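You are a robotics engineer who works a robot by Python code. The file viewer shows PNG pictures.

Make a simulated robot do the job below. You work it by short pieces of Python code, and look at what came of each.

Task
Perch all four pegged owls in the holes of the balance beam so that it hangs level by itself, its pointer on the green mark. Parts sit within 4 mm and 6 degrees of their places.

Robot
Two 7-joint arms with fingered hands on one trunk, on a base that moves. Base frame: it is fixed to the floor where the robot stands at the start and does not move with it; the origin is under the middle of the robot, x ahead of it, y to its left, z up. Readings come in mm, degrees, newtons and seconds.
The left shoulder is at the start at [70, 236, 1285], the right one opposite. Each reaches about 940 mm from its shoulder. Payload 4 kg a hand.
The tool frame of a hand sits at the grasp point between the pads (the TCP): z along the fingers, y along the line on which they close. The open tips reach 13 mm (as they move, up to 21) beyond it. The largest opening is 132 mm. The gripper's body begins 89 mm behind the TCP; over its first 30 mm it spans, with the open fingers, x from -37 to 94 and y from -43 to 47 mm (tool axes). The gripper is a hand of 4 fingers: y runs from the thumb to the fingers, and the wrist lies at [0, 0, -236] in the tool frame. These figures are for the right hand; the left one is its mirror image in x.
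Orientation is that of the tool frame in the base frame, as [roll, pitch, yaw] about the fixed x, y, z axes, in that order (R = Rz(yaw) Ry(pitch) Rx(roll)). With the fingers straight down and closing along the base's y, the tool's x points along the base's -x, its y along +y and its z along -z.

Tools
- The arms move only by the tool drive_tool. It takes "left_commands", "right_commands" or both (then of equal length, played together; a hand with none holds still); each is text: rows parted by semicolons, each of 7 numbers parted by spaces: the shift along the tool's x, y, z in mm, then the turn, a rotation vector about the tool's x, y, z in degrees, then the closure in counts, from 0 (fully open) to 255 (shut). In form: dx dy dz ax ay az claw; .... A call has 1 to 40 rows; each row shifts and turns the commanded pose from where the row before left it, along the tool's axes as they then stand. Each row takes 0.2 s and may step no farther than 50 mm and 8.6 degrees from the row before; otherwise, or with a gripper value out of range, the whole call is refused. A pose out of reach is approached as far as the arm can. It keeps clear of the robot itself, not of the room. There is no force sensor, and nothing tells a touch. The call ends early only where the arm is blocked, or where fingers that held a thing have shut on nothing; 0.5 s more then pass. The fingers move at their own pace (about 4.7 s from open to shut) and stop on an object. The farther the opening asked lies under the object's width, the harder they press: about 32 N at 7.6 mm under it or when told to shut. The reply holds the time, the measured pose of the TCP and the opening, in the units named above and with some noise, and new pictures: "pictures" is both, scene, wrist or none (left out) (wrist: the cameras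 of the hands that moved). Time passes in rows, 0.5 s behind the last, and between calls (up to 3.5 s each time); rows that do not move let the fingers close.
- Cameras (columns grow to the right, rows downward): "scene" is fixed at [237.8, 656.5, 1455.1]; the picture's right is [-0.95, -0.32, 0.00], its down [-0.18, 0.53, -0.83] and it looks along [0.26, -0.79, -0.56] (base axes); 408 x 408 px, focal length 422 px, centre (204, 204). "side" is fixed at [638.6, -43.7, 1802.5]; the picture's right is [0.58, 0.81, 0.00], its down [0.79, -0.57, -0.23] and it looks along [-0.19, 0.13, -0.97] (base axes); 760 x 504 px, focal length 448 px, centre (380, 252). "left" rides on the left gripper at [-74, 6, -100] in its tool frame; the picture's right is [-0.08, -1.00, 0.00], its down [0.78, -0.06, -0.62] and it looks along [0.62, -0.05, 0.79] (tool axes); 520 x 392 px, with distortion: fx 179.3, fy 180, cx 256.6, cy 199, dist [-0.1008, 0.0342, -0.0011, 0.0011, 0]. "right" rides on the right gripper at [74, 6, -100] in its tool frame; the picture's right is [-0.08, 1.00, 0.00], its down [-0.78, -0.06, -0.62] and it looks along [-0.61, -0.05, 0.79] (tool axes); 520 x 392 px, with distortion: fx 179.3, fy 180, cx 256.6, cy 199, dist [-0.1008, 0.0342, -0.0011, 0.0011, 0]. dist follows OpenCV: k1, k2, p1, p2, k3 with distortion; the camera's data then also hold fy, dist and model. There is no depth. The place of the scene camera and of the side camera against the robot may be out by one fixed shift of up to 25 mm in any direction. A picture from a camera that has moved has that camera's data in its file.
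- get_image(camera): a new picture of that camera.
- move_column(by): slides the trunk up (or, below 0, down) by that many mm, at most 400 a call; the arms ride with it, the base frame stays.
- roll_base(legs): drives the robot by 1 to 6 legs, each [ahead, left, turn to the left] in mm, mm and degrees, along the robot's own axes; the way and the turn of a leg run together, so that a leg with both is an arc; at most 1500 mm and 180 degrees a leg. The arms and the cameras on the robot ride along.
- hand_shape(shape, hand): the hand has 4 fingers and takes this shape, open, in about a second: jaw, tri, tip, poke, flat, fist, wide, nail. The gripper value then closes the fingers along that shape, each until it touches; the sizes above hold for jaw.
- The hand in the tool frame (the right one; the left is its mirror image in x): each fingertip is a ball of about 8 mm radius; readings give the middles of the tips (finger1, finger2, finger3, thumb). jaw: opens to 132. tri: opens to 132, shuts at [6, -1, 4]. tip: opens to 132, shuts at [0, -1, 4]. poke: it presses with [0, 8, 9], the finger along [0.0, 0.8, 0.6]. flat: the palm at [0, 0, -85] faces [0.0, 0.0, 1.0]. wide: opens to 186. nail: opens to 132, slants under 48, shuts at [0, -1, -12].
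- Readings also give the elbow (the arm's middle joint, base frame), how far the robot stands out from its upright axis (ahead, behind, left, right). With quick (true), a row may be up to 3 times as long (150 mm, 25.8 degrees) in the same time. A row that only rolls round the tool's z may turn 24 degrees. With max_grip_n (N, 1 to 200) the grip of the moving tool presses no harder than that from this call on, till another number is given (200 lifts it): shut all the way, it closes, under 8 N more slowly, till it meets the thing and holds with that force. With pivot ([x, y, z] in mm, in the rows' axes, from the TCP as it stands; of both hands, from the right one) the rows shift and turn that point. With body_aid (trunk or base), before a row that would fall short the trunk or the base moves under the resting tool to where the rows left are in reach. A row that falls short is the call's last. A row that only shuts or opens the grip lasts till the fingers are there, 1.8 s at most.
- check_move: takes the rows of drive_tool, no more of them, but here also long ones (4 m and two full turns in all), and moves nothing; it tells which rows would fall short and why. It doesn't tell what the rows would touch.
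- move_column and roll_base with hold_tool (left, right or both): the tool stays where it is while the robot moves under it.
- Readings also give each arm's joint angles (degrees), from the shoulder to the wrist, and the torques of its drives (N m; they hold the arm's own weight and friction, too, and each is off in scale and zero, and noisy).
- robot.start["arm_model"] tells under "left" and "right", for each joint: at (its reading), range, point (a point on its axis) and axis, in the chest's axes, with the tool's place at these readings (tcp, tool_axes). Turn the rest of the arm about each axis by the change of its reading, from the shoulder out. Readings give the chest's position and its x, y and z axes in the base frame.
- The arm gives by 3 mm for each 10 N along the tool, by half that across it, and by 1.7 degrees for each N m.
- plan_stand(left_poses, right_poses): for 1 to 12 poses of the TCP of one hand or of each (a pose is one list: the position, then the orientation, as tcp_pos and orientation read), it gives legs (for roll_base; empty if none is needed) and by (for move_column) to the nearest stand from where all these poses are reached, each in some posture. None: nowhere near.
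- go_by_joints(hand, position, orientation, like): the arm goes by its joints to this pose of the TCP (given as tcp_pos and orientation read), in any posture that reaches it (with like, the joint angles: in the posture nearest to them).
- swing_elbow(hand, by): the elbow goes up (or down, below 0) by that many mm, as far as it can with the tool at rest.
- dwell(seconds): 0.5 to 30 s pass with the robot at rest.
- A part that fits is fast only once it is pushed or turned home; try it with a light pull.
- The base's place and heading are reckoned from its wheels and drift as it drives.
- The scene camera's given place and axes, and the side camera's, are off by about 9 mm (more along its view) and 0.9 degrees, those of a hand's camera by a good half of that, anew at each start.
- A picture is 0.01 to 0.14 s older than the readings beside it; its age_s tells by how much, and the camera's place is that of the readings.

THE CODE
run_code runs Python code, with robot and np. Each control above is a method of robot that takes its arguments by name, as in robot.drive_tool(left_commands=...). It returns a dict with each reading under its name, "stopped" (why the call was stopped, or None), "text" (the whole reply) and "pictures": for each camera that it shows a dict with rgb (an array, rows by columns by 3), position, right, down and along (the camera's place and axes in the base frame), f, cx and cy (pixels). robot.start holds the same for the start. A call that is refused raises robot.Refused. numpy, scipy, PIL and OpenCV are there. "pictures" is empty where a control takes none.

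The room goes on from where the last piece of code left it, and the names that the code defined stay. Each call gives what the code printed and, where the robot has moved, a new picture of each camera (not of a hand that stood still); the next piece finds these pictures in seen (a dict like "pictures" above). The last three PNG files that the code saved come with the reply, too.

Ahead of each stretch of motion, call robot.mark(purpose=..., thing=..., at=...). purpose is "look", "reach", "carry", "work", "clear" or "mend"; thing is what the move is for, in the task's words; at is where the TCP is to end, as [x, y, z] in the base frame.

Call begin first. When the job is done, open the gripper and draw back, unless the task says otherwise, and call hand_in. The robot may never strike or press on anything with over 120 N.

Request:
begin()

```text
The code runs in /workdir/runs/start0.
clock: 0.0
left_tcp_pos: [411.1, 257.2, 1195.5]
left_orientation: [179.9, 0.1, -179.9]
left_width: 131.7
left_shape: jaw
left_fingertips: [[-23.0, 74.5, 4.8], [0.5, 74.2, 5.2], [22.8, 73.9, 4.2], [-0.6, -75.9, 4.1]]
left_joint angles: [-13.5, 142.6, 34.7, 124.9, -62.2, 45.6, -109.8]
left_joint torques: [9.24, 4.33, 5.54, -5.47, -0.01, 0.05, -0.12]
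left_elbow: [163.1, 430.6, 1559.1]
right_tcp_pos: [447.7, -188.0, 1226.3]
right_orientation: [-180.0, -0.2, 180.0]
right_width: 131.9
right_shape: jaw
right_fingertips: [[22.8, 74.3, 4.9], [0.1, 73.5, 5.4], [-23.0, 73.8, 5.4], [0.0, -75.1, 4.4]]
right_joint angles: [-30.0, 146.5, 58.0, 113.0, -77.2, 45.9, 70.6]
right_joint torques: [13.17, 3.26, 7.2, -5.02, 0.05, 0.04, -0.04]
right_elbow: [235.8, -404.7, 1540.5]
trunk travel left (down, up): [-764.0, 176.0]
robot x, y, heading: [-0.9, 0.2, 0.1]
stands out: [512.0, 288.0, 514.0, 484.0]
chest position: [1.8, -0.6, 1284.6]
chest axes: [[1.0, 0.0, -0.0027], [0.0, 1.0, -0.0003], [0.0027, 0.0003, 1.0]]
at 0 s; pictures: scene, right, left, side
```

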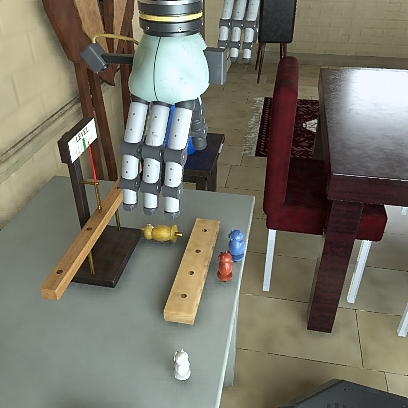

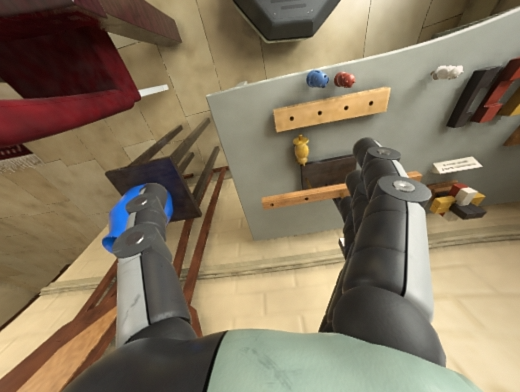

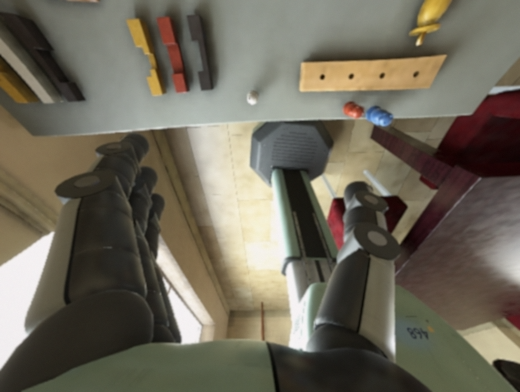

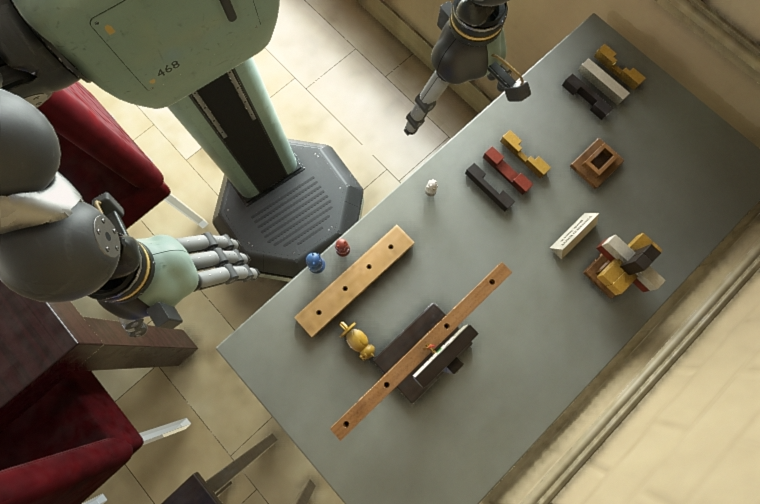

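```python
from PIL import Image
import cv2, os
print(os.getcwd())
print(robot.start.keys())
P=robot.start['pictures']
for k,v in P.items():
    print(k,{a:(b if a!='rgb' else b.shape) for a,b in v.items()})
def crop(pic,box,s,name):
    im=Image.fromarray(pic['rgb'] if isinstance(pic,dict) else pic).crop(box)
    im=im.resize((im.width*s,im.height*s),Image.BICUBIC); im.save(name)
crop(P['side'],(280,160,540,460),4,'a.png')
crop(P['scene'],(20,100,270,400),4,'b.png')
crop(P['right'],(240,40,500,240),4,'c.png')
print(robot.start['arm_model'])
```

```text
/workdir/runs/start0
dict_keys(['stopped', 'text', 'clock', 'left_tcp_pos', 'left_orientation', 'left_width', 'left_shape', 'left_fingertips', 'left_joint angles', 'left_joint torques', 'left_elbow', 'right_tcp_pos', 'right_orientation', 'right_width', 'right_shape', 'right_fingertips', 'right_joint angles', 'right_joint torques', 'right_elbow', 'trunk travel left (down, up)', 'robot x, y, heading', 'stands out', 'chest position', 'chest axes', 'pictures', 'arm_model'])
scene {'position': array([ 237.8,  656.5, 1455.1]), 'right': array([-0.9481, -0.3181,  0.    ]), 'down': array([-0.1765,  0.5262, -0.8318]), 'along': array([ 0.2646, -0.7886, -0.555 ]), 'f': 421.9, 'cx': 204.0, 'cy': 204.0, 'age_s': 0.083, 'rgb': (408, 408, 3)}
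right {'position': array([ 374.1, -184.1, 1326. ]), 'right': array([ 7.680e-02,  9.971e-01, -4.000e-04]), 'down': array([ 0.7866, -0.0604,  0.6144]), 'along': array([ 0.6126, -0.0475, -0.789 ]), 'f': 179.3, 'cx': 256.6, 'cy': 199.0, 'fy': 180.0, 'dist': array([-0.1008,  0.0342, -0.0011,  0.0011,  0.    ]), 'model': 'radial', 'age_s': 0.101, 'rgb': (392, 520, 3)}
left {'position': array([ 484.6,  262.6, 1296.9]), 'right': array([ 7.900e-02, -9.969e-01,  3.000e-04]), 'down': array([-0.7845, -0.062 ,  0.617 ]), 'along': array([-0.6151, -0.0489, -0.7869]), 'f': 179.3, 'cx': 256.6, 'cy': 199.0, 'fy': 180.0, 'dist': array([-0.1008,  0.0342, -0.0011,  0.0011,  0.    ]), 'model': 'radial', 'age_s': 0.092, 'rgb': (392, 520, 3)}
side {'position': array([ 638.6,  -43.7, 1802.5]), 'right': array([0.584 , 0.8118, 0.    ]), 'down': array([ 0.7899, -0.5683, -0.2305]), 'along': array([-0.1871,  0.1346, -0.9731]), 'f': 448.1, 'cx': 380.0, 'cy': 252.0, 'age_s': 0.092, 'rgb': (504, 760, 3)}
{'left': {'at': [-13.55, 142.64, 34.71, 124.94, -62.21, 45.59, -109.84], 'range': [[-66.0, 170.0], [-23.0, 147.0], [-147.0, 147.0], [2.0, 144.0], [-84.0, 84.0], [-115.0, 115.0], [-172.0, 172.0]], 'point': [[66.6, 161.9, 0.5], [66.6, 235.2, 0.5], [85.8, 298.4, 81.1], [158.1, 431.7, 273.7], [351.2, 237.8, 205.6], [404.2, 256.9, 150.9], [404.4, 256.9, 95.9]], 'axis': [[0.0, -1.0, -0.0003], [0.9728, 0.0001, -0.2316], [-0.1841, -0.6066, -0.7734], [0.4385, 0.6536, -0.6169], [-0.6548, -0.2379, -0.7174], [-0.3403, 0.9403, -0.0013], [-0.0045, -0.0002, 1.0]], 'slides': [False, False, False, False, False, False, False], 'tcp': [405.2, 257.0, -85.4], 'tool_axes': [[-1.0, -0.001, -0.0045], [-0.001, 1.0, 0.0002], [0.0045, 0.0002, -1.0]]}, 'right': {'at': [-30.03, 146.47, 57.98, 113.02, -77.2, 45.93, 70.56], 'range':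 [[-66.0, 170.0], [-23.0, 147.0], [-147.0, 147.0], [2.0, 144.0], [-84.0, 84.0], [-115.0, 115.0], [-172.0, 172.0]], 'point': [[66.6, -162.6, 0.4], [66.6, -235.8, 0.4], [109.9, -293.4, 75.7], [232.6, -405.6, 255.9], [386.3, -170.1, 236.0], [439.6, -188.9, 181.5], [439.8, -188.8, 126.5]], 'axis': [[0.0, -1.0, -0.0003], [-0.8671, -0.0001, 0.4981], [0.4152, -0.5526, 0.7227], [-0.5892, 0.4419, 0.6764], [0.6532, -0.2321, 0.7207], [0.3332, 0.9429, 0.0017], [0.0036, 0.0005, -1.0]], 'slides': [False, False, False, False, False, False, False], 'tcp': [440.5, -188.7, -54.8], 'tool_axes': [[-1.0, 0.0003, -0.0036], [0.0003, 1.0, 0.0005], [0.0036, 0.0005, -1.0]]}}
at 0 s; pictures: a.png, b.png, c.png
```

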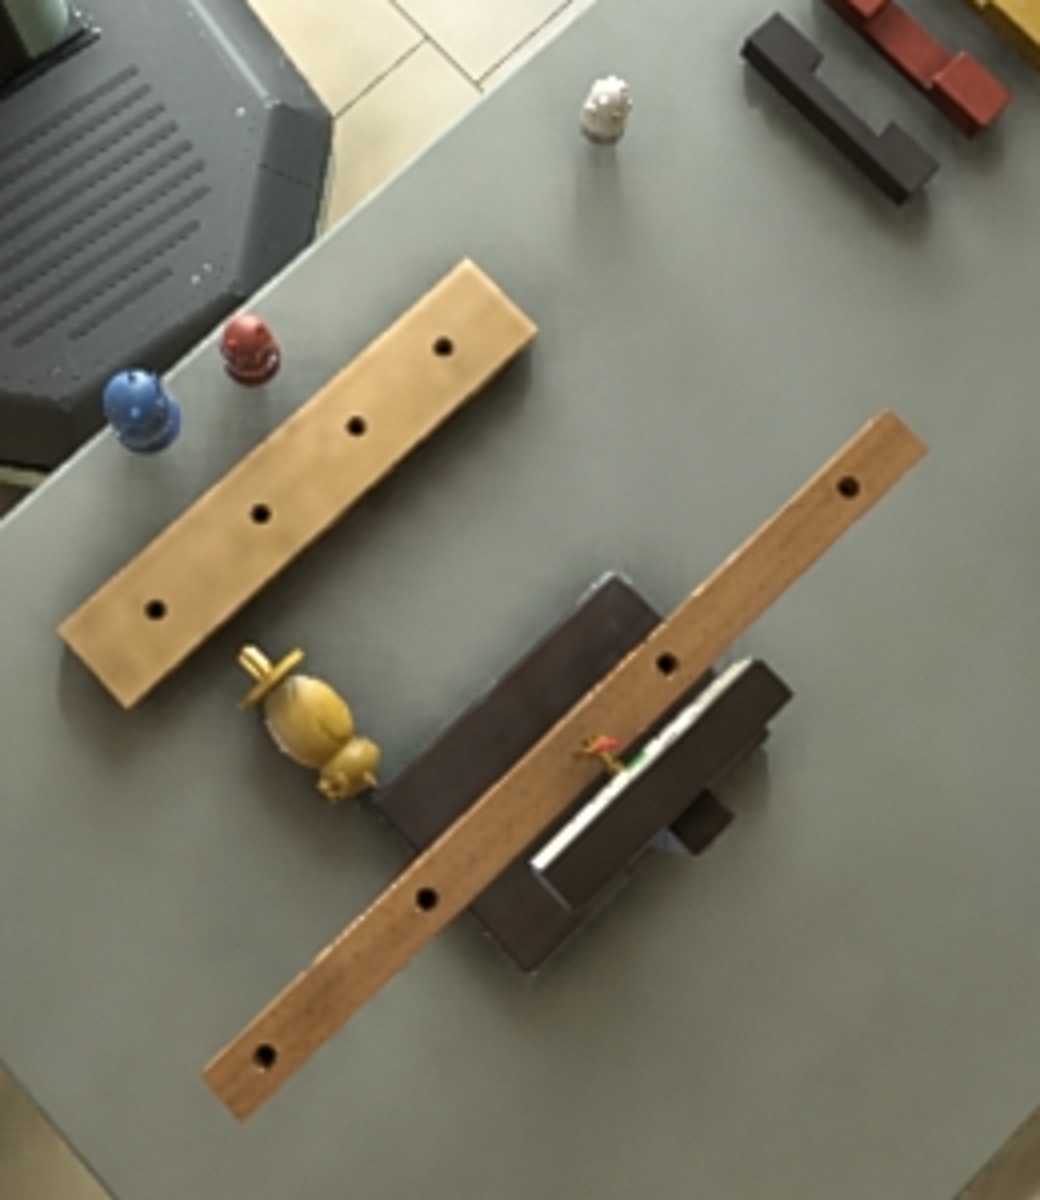

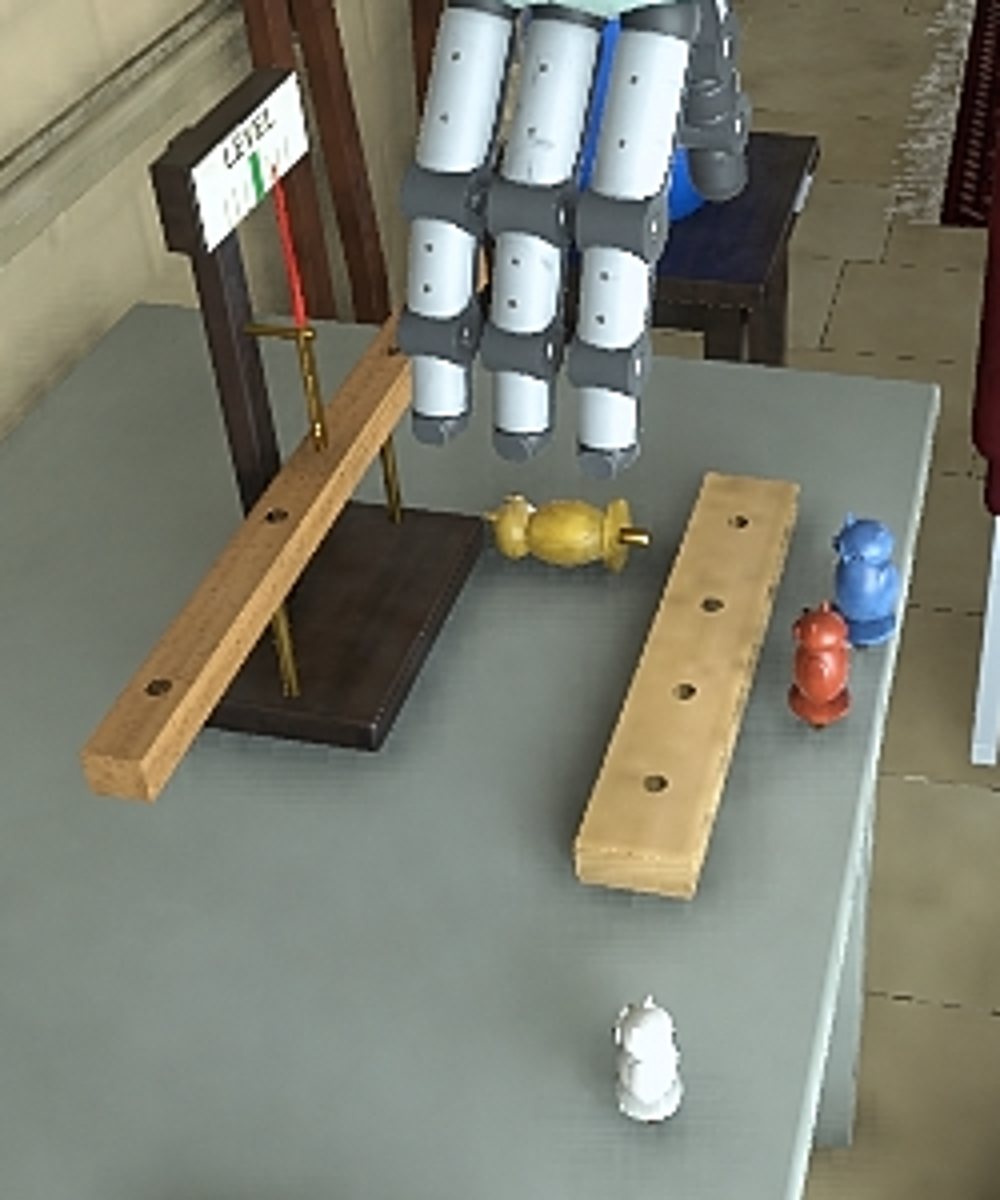

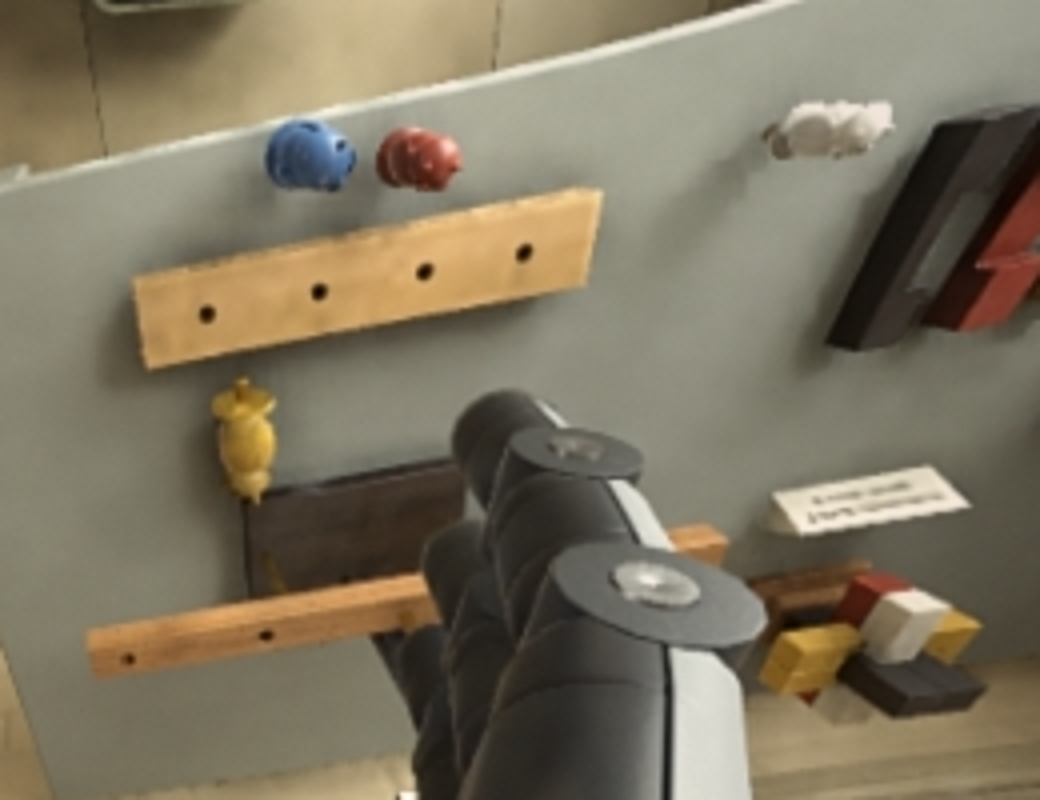

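```python
def avg(cam,n=8):
    ims=[]
    for i in range(n):
        r=robot.get_image(camera=cam); p=r['pictures'][cam]; ims.append(p['rgb'].astype(float))
    p=dict(p); p['rgbf']=np.mean(ims,0); p['rgb']=np.clip(p['rgbf']+.5,0,255).astype(np.uint8); p['sd']=np.std(ims,0).mean()
    return p
A0={c:avg(c) for c in ['scene','side','left','right']}
print({c:A0[c]['sd'] for c in A0})
r=robot.get_image(camera='side'); print(r['text'])
def crop(pic,box,s,name=None,grid=0,gamma=1):
    a=pic['rgb'] if isinstance(pic,dict) else pic
    if gamma!=1: a=(255*(a/255.)**gamma).astype(np.uint8)
    im=Image.fromarray(a).crop(box)
    im=im.resize((im.width*s,im.height*s),Image.LANCZOS)
    if grid:
        from PIL import ImageDraw
        d=ImageDraw.Draw(im)
        for x in range(-(-box[0]//grid)*grid,box[2],grid):
            X=(x-box[0])*s; d.line([(X,0),(X,8)],fill=(255,0,0)); d.text((X+2,8),str(x),fill=(255,0,0))
            for y in range(-(-box[1]//grid)*grid,box[3],grid):
                Y=(y-box[1])*s; d.point([(X,Y),(X+1,Y),(X-1,Y),(X,Y+1),(X,Y-1)],fill=(255,0,255))
        for y in range(-(-box[1]//grid)*grid,box[3],grid):
            Y=(y-box[1])*s; d.line([(0,Y),(8,Y)],fill=(255,0,0)); d.text((10,Y-4),str(y),fill=(255,0,0))
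    if name: im.save(name)
    return im
crop(A0['scene'],(130,205,260,300),9,'a.png',10)
crop(A0['side'],(290,225,400,370),8,'b.png',10)
crop(A0['left'],(230,0,470,140),5,'c.png',20)
```

```text
{'scene': np.float64(0.6856517071530506), 'side': np.float64(0.6891843116474573), 'left': np.float64(2.9060263528959855), 'right': np.float64(3.2736920614666847)}
taken
at 0 s; pictures: a.png, b.png, c.png
```

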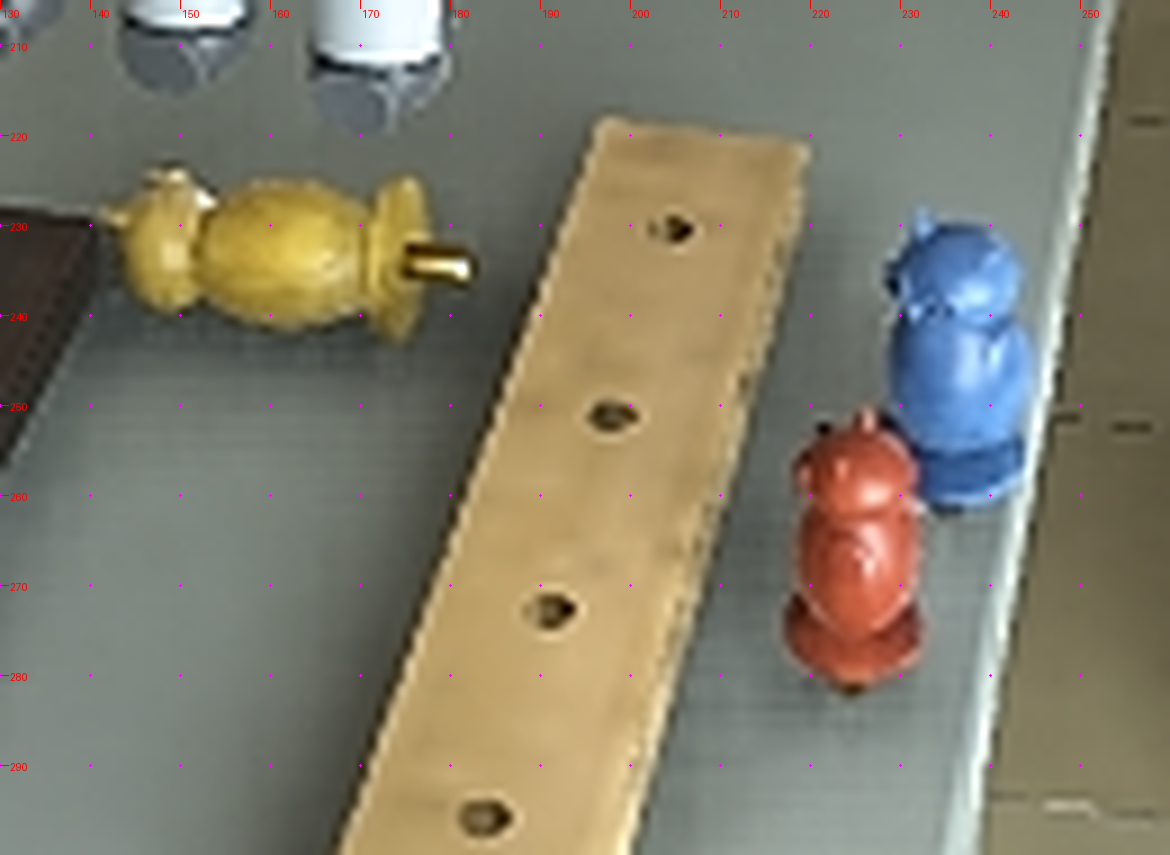

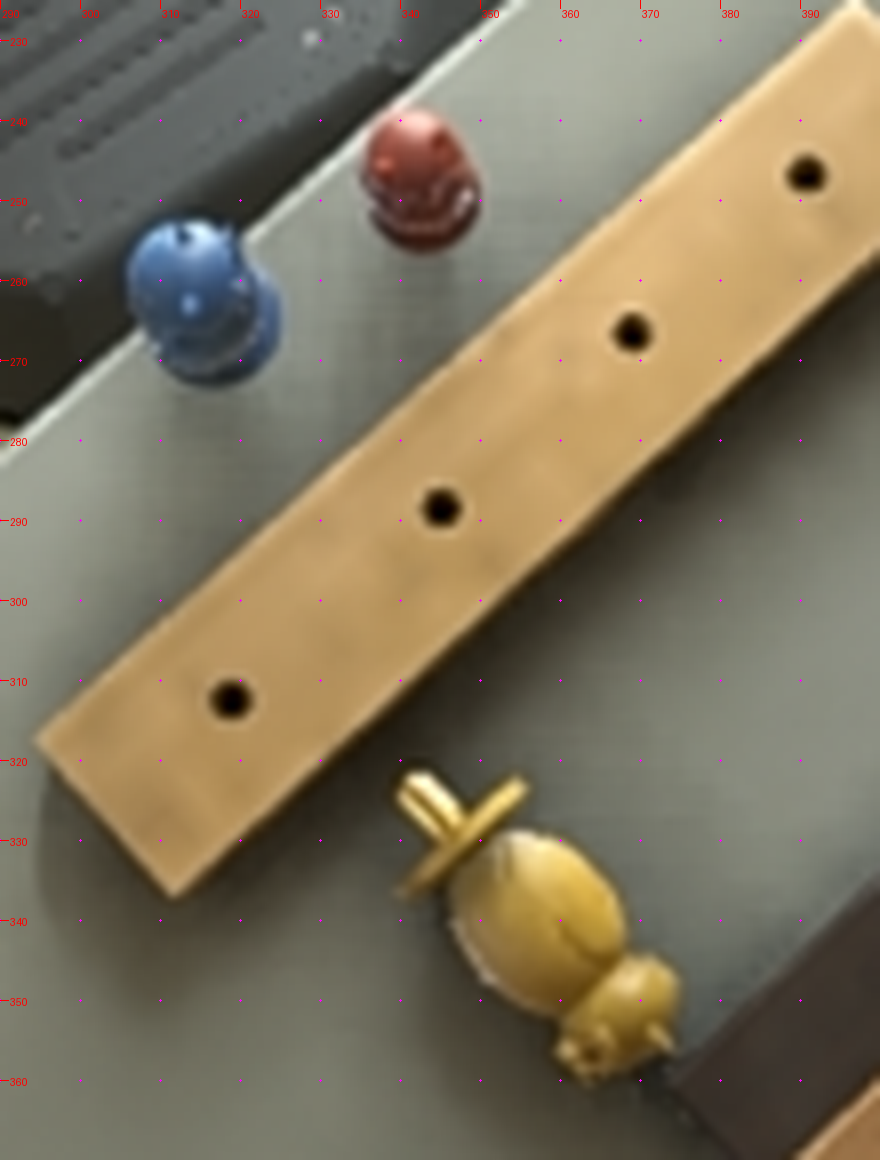

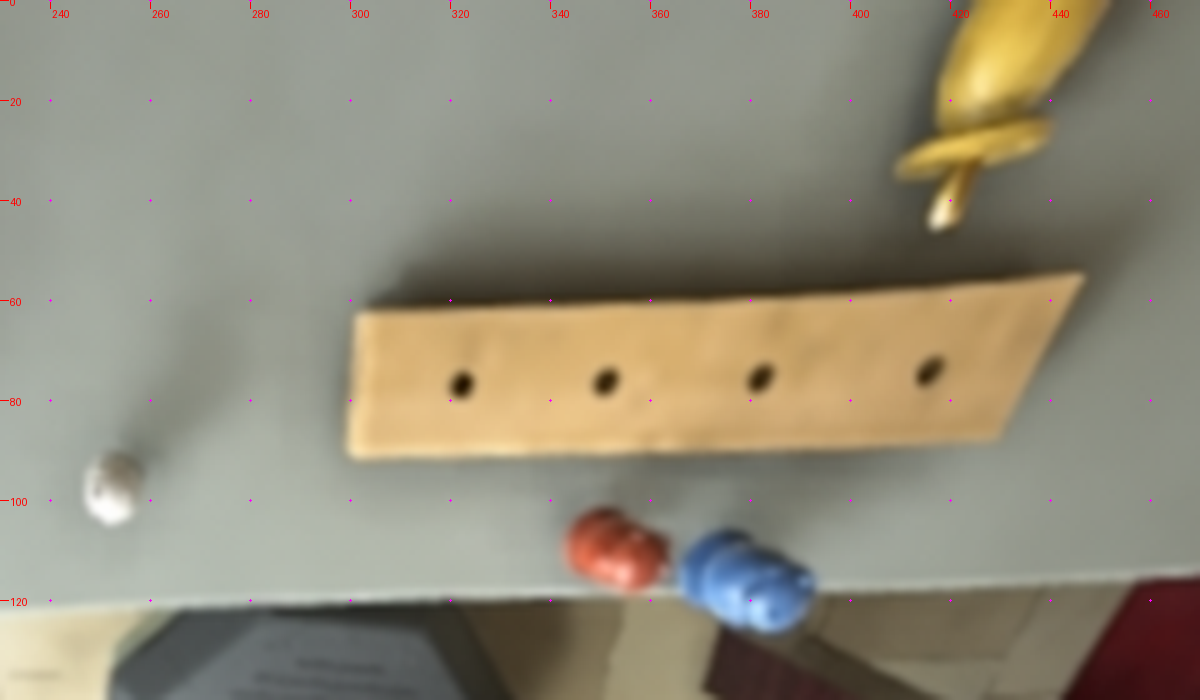

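```python
crop(A0['scene'],(30,110,150,310),6,'a.png',10,0.8)
crop(A0['side'],(320,250,520,450),6,'b.png',10,0.8)
crop(A0['right'],(250,55,410,220),7,'c.png',10,0.8)
```

```text
at 0 s; pictures: a.png, b.png, c.png
```

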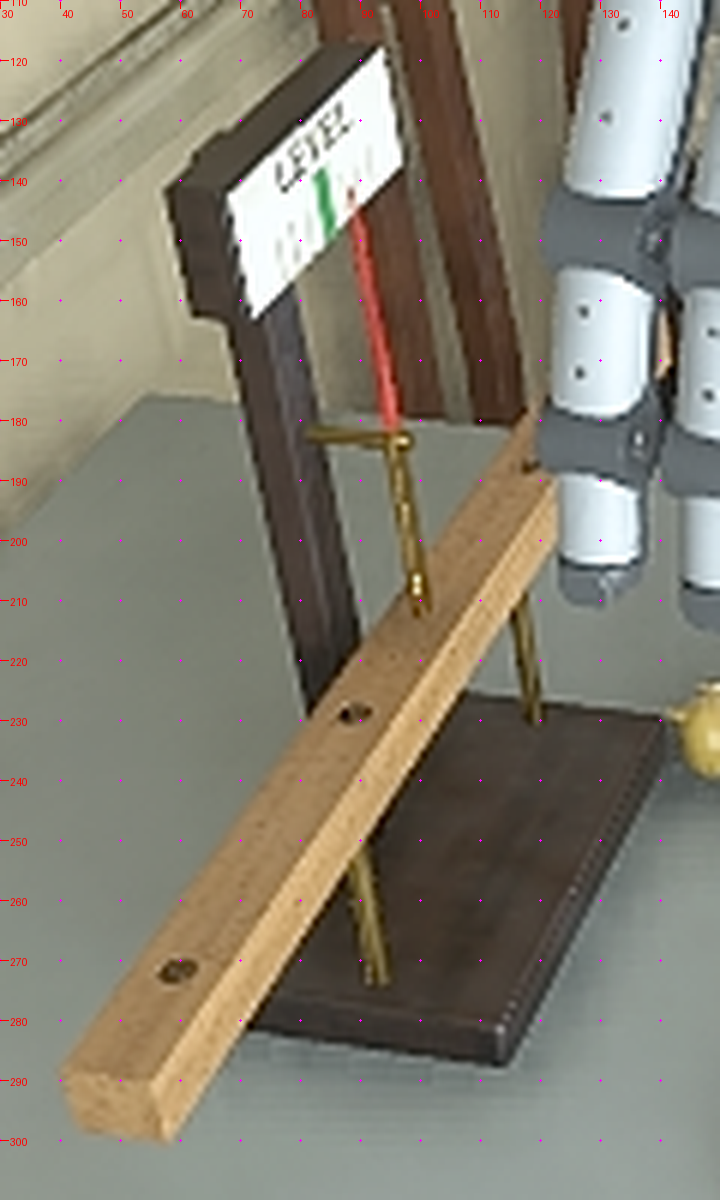

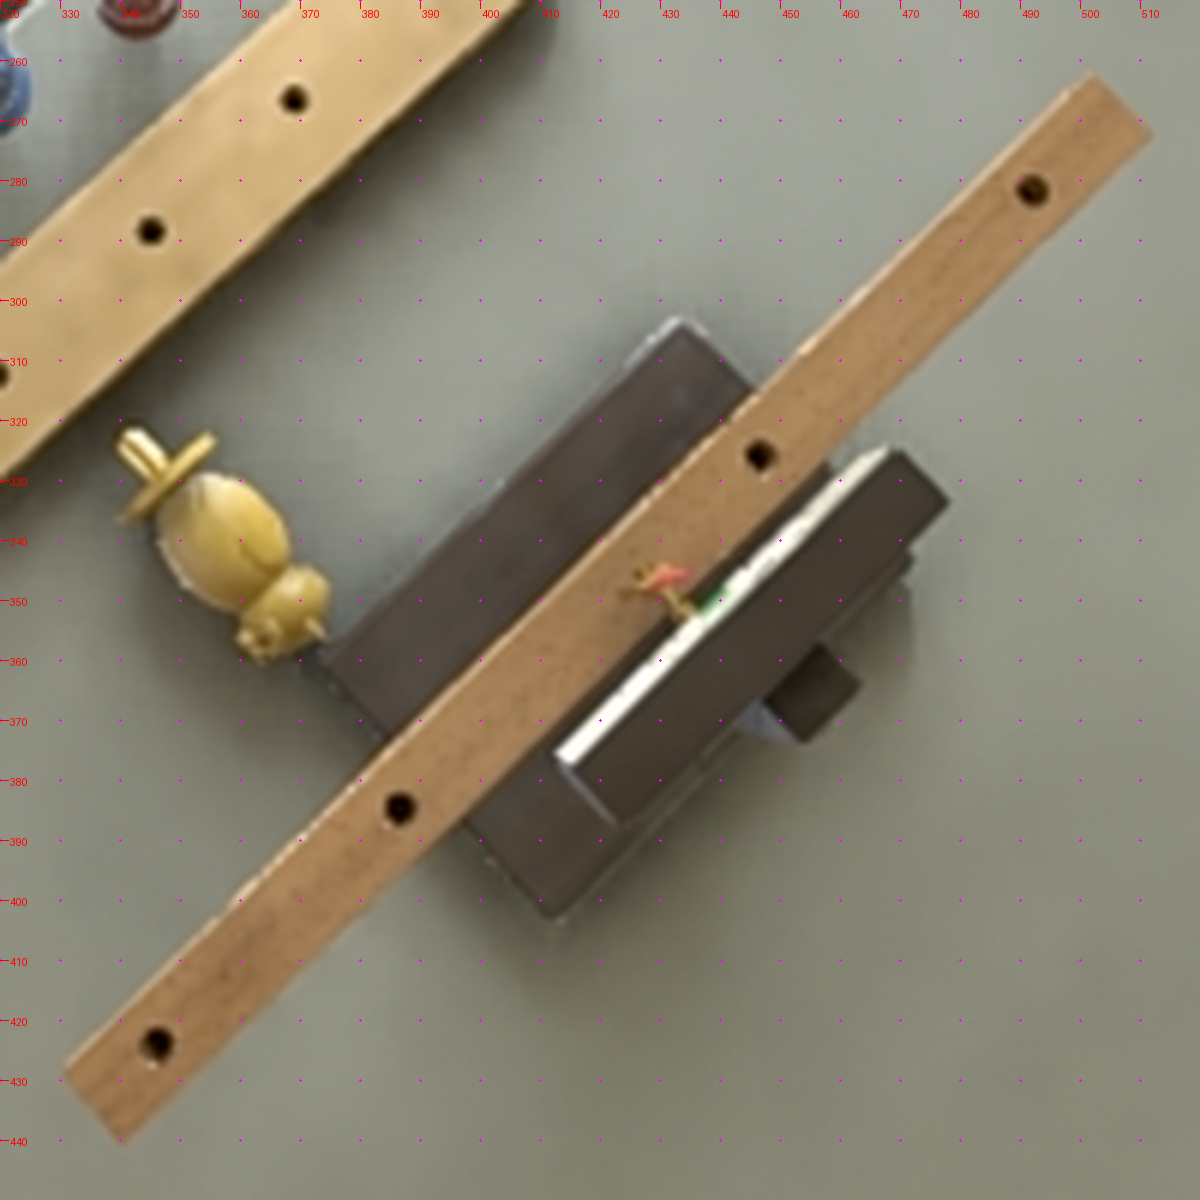

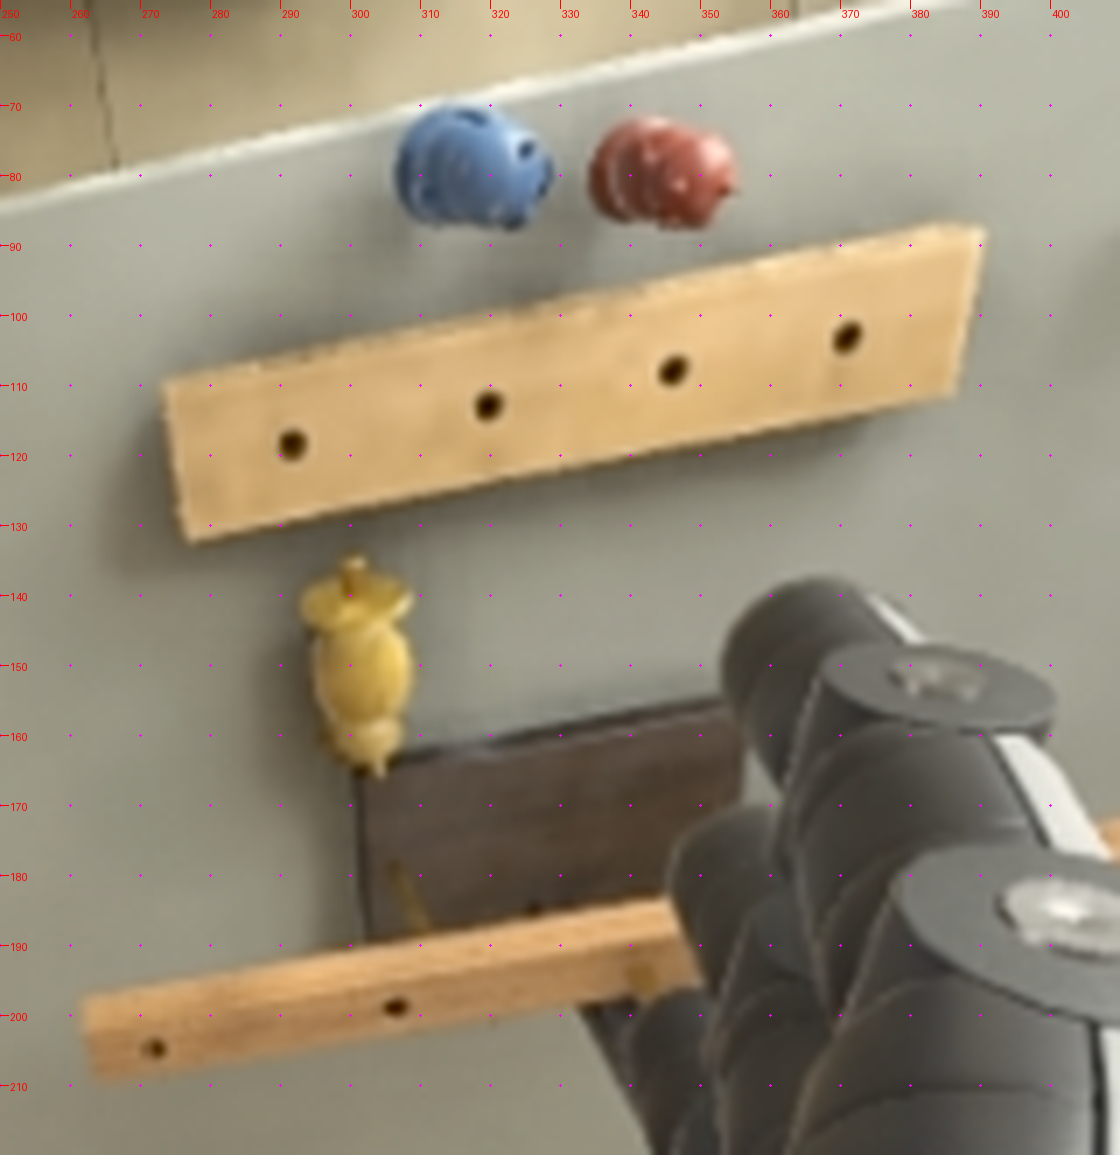

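```python
def blob(pic,u,v,r=5):
    a=pic['rgbf'] if 'rgbf' in pic else pic['rgb'].astype(float)
    g=a[...,0]
    for it in range(3):
        x0,y0=int(round(u))-r,int(round(v))-r
        w=g[y0:y0+2*r,x0:x0+2*r]
        yy,xx=np.mgrid[y0:y0+2*r,x0:x0+2*r]+.5
        d=np.hypot(xx-u,yy-v)
        bg=np.median(w[(d>r-1.5)&(d<r)])
        ww=np.clip((bg*0.88-w)/(bg*0.35),0,1)*(d<r-.5)
        u,v=(ww*xx).sum()/ww.sum(),(ww*yy).sum()/ww.sum()
    return round(u,2),round(v,2),round(2*np.sqrt(ww.sum()/np.pi),2)
H={'side':{'r1':(319,312.4),'r2':(345,288.5),'r3':(369,266.5),'r4':(390.8,246.7),'b1':(346.2,423.8),'b2':(386.6,384.5),'b3':(446.6,325.8),'b4':(492,281.6)},
'scene':{'r1':(204.8,230.4),'r2':(197.8,251.1),'r3':(191,272.9),'r4':(183.8,295.8),'b3':(89,228.8),'b4':(59.6,271.7)},
'left':{'r1':(416,74.2),'r2':(382.2,75.6),'r3':(351.2,76.4),'r4':(322.3,77)},
'right':{'r1':(291.7,118.4),'r2':(319.8,112.9),'r3':(346.2,107.9),'r4':(371,103.1),'b1':(272,204.7),'b2':(306.5,198.8)}}
for c in H:
    for k,(u,v) in H[c].items():
        b=blob(A0[c],u,v,4 if (c=='right' and k[0]=='b') else 5); print(c,k,b); H[c][k]=b[:2]
crop(A0['side'],(380,60,640,260),5,'a.png',10,0.8)
crop(A0['scene'],(110,130,260,400),5,'b.png',10,0.8)
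crop(A0['side'],(130,210,290,370),7,'c.png',10,0.8)
```

```text
side r1 (np.float64(318.9), np.float64(312.53), np.float64(5.32))
side r2 (np.float64(345.25), np.float64(288.54), np.float64(5.15))
side r3 (np.float64(369.12), np.float64(266.67), np.float64(4.98))
side r4 (np.float64(390.9), np.float64(246.88), np.float64(4.96))
side b1 (np.float64(346.33), np.float64(424.07), np.float64(5.94))
side b2 (np.float64(386.79), np.float64(384.8), np.float64(5.85))
side b3 (np.float64(446.78), np.float64(325.99), np.float64(5.47))
side b4 (np.float64(492.15), np.float64(281.88), np.float64(5.6))
scene r1 (np.float64(205.0), np.float64(230.53), np.float64(3.17))
scene r2 (np.float64(198.02), np.float64(251.36), np.float64(4.1))
scene r3 (np.float64(191.52), np.float64(272.92), np.float64(4.24))
scene r4 (np.float64(184.0), np.float64(295.93), np.float64(4.79))
scene b3 (np.float64(89.03), np.float64(229.12), np.float64(4.08))
scene b4 (np.float64(59.64), np.float64(271.9), np.float64(5.05))
left r1 (np.float64(416.01), np.float64(74.39), np.float64(5.23))
left r2 (np.float64(382.16), np.float64(75.74), np.float64(5.23))
left r3 (np.float64(351.26), np.float64(76.42), np.float64(5.23))
left r4 (np.float64(322.44), np.float64(77.03), np.float64(5.16))
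right r1 (np.float64(291.82), np.float64(118.64), np.float64(4.42))
right r2 (np.float64(319.92), np.float64(113.04), np.float64(4.35))
right r3 (np.float64(346.25), np.float64(108.04), np.float64(4.41))
right r4 (np.float64(371.08), np.float64(103.37), np.float64(4.5))
right b1 (np.float64(272.24), np.float64(204.88), np.float64(2.72))
right b2 (np.float64(306.61), np.float64(198.93), np.float64(3.14))
at 0 s; pictures: a.png, b.png, c.png
```

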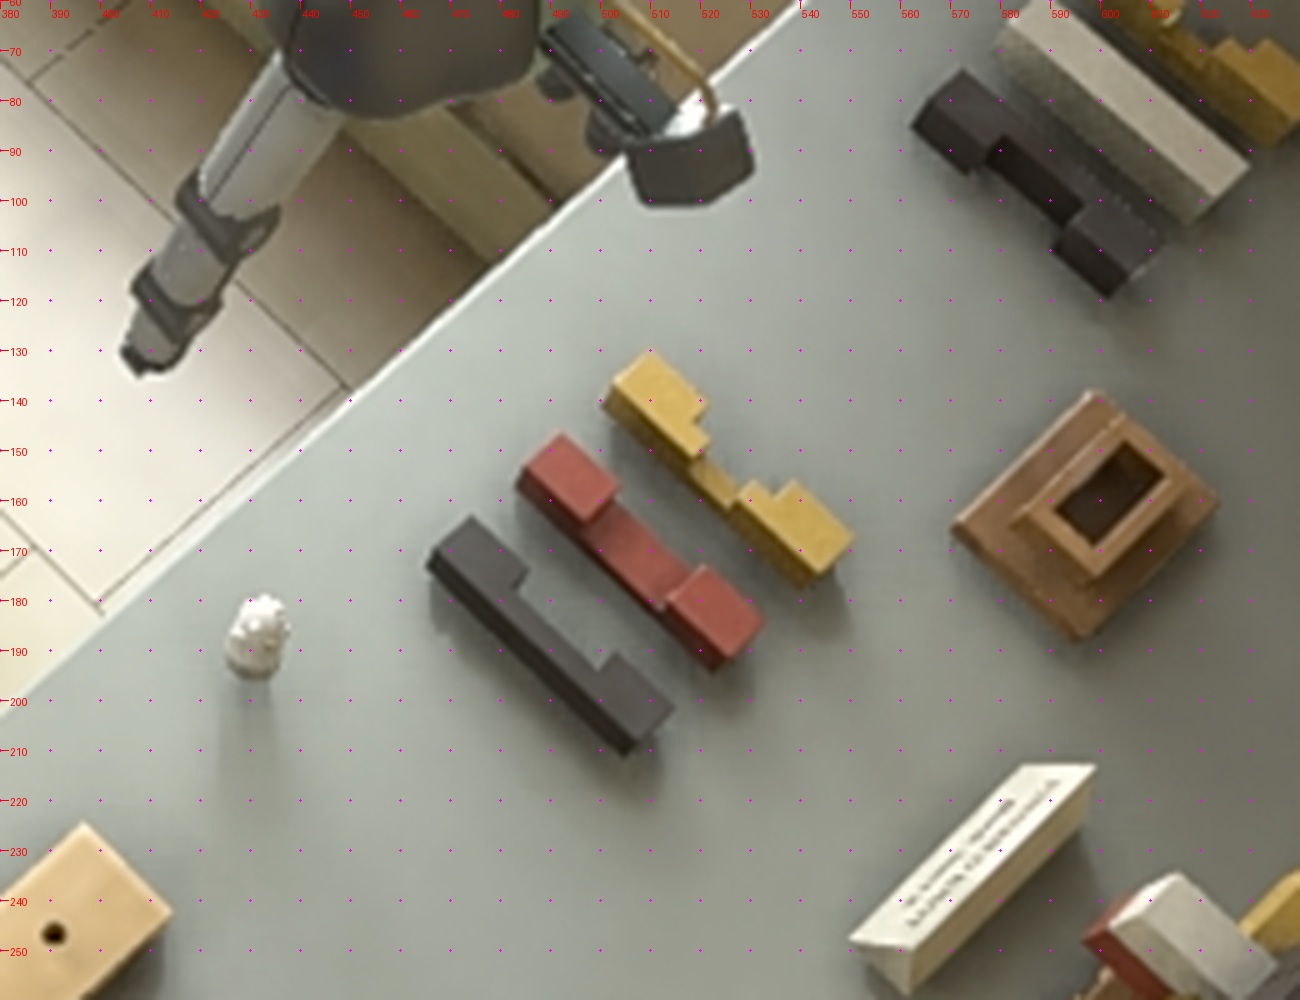

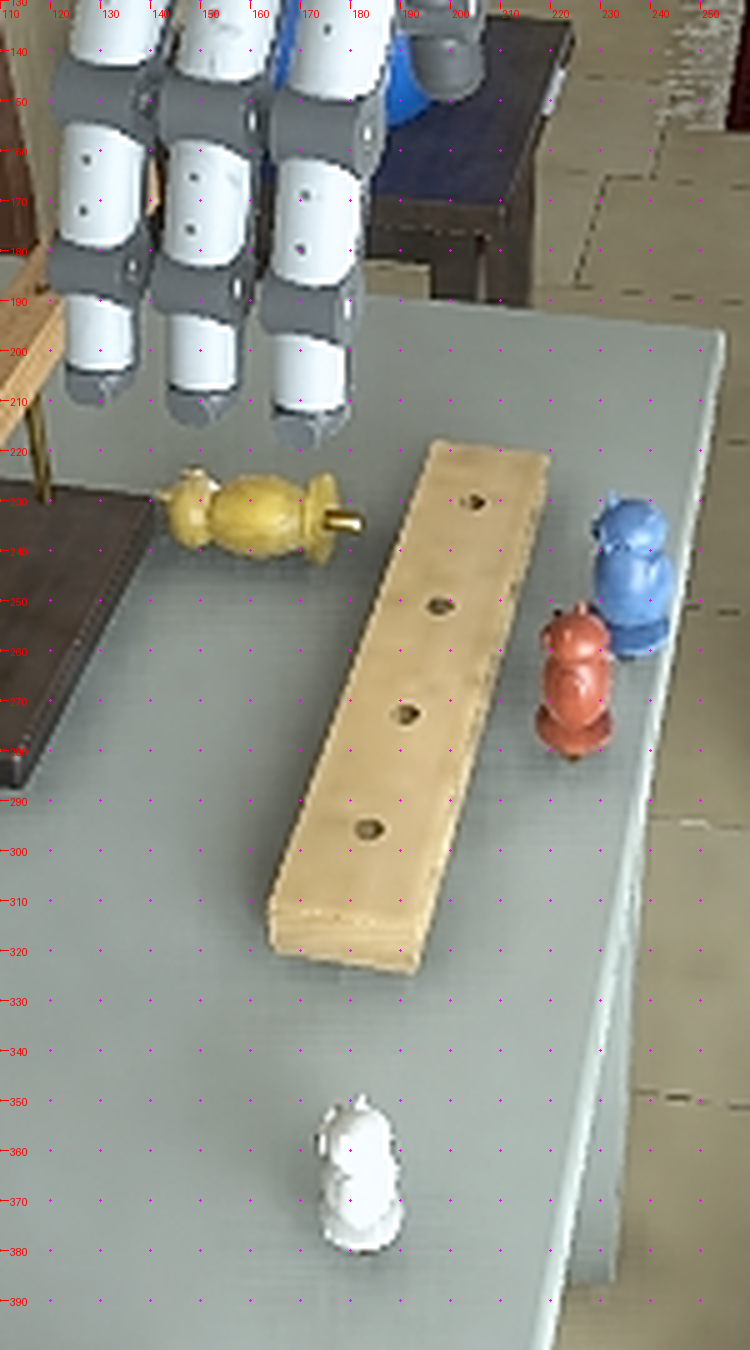

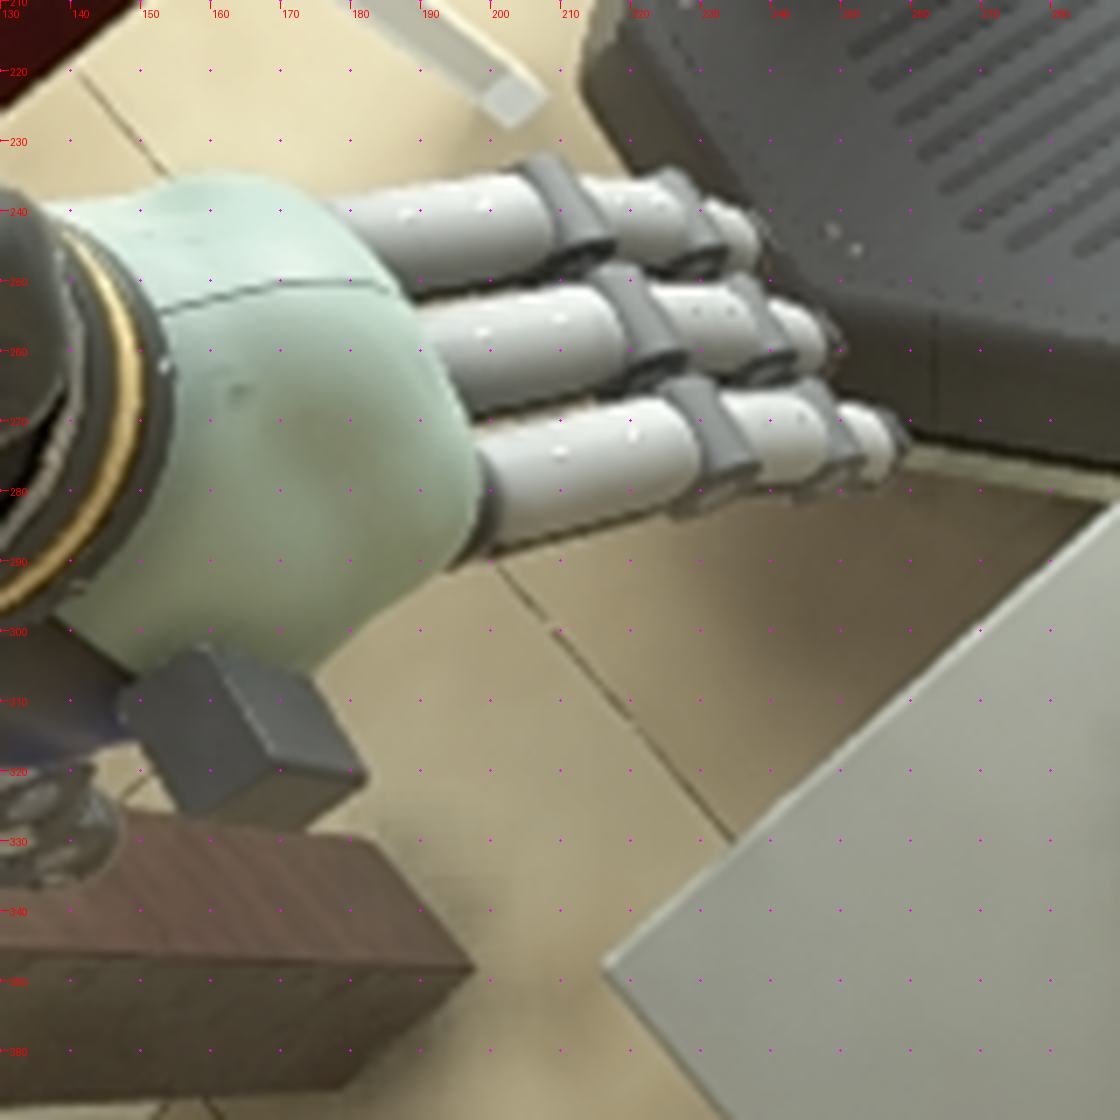

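```python
crop(A0['left'],(10,0,280,200),4,'a.png',10,0.8)
crop(A0['right'],(400,20,520,230),6,'b.png',10,0.8)
crop(A0['right'],(100,70,280,260),6,'c.png',10,0.8)
```

```text
at 0 s; pictures: a.png, b.png, c.png
```

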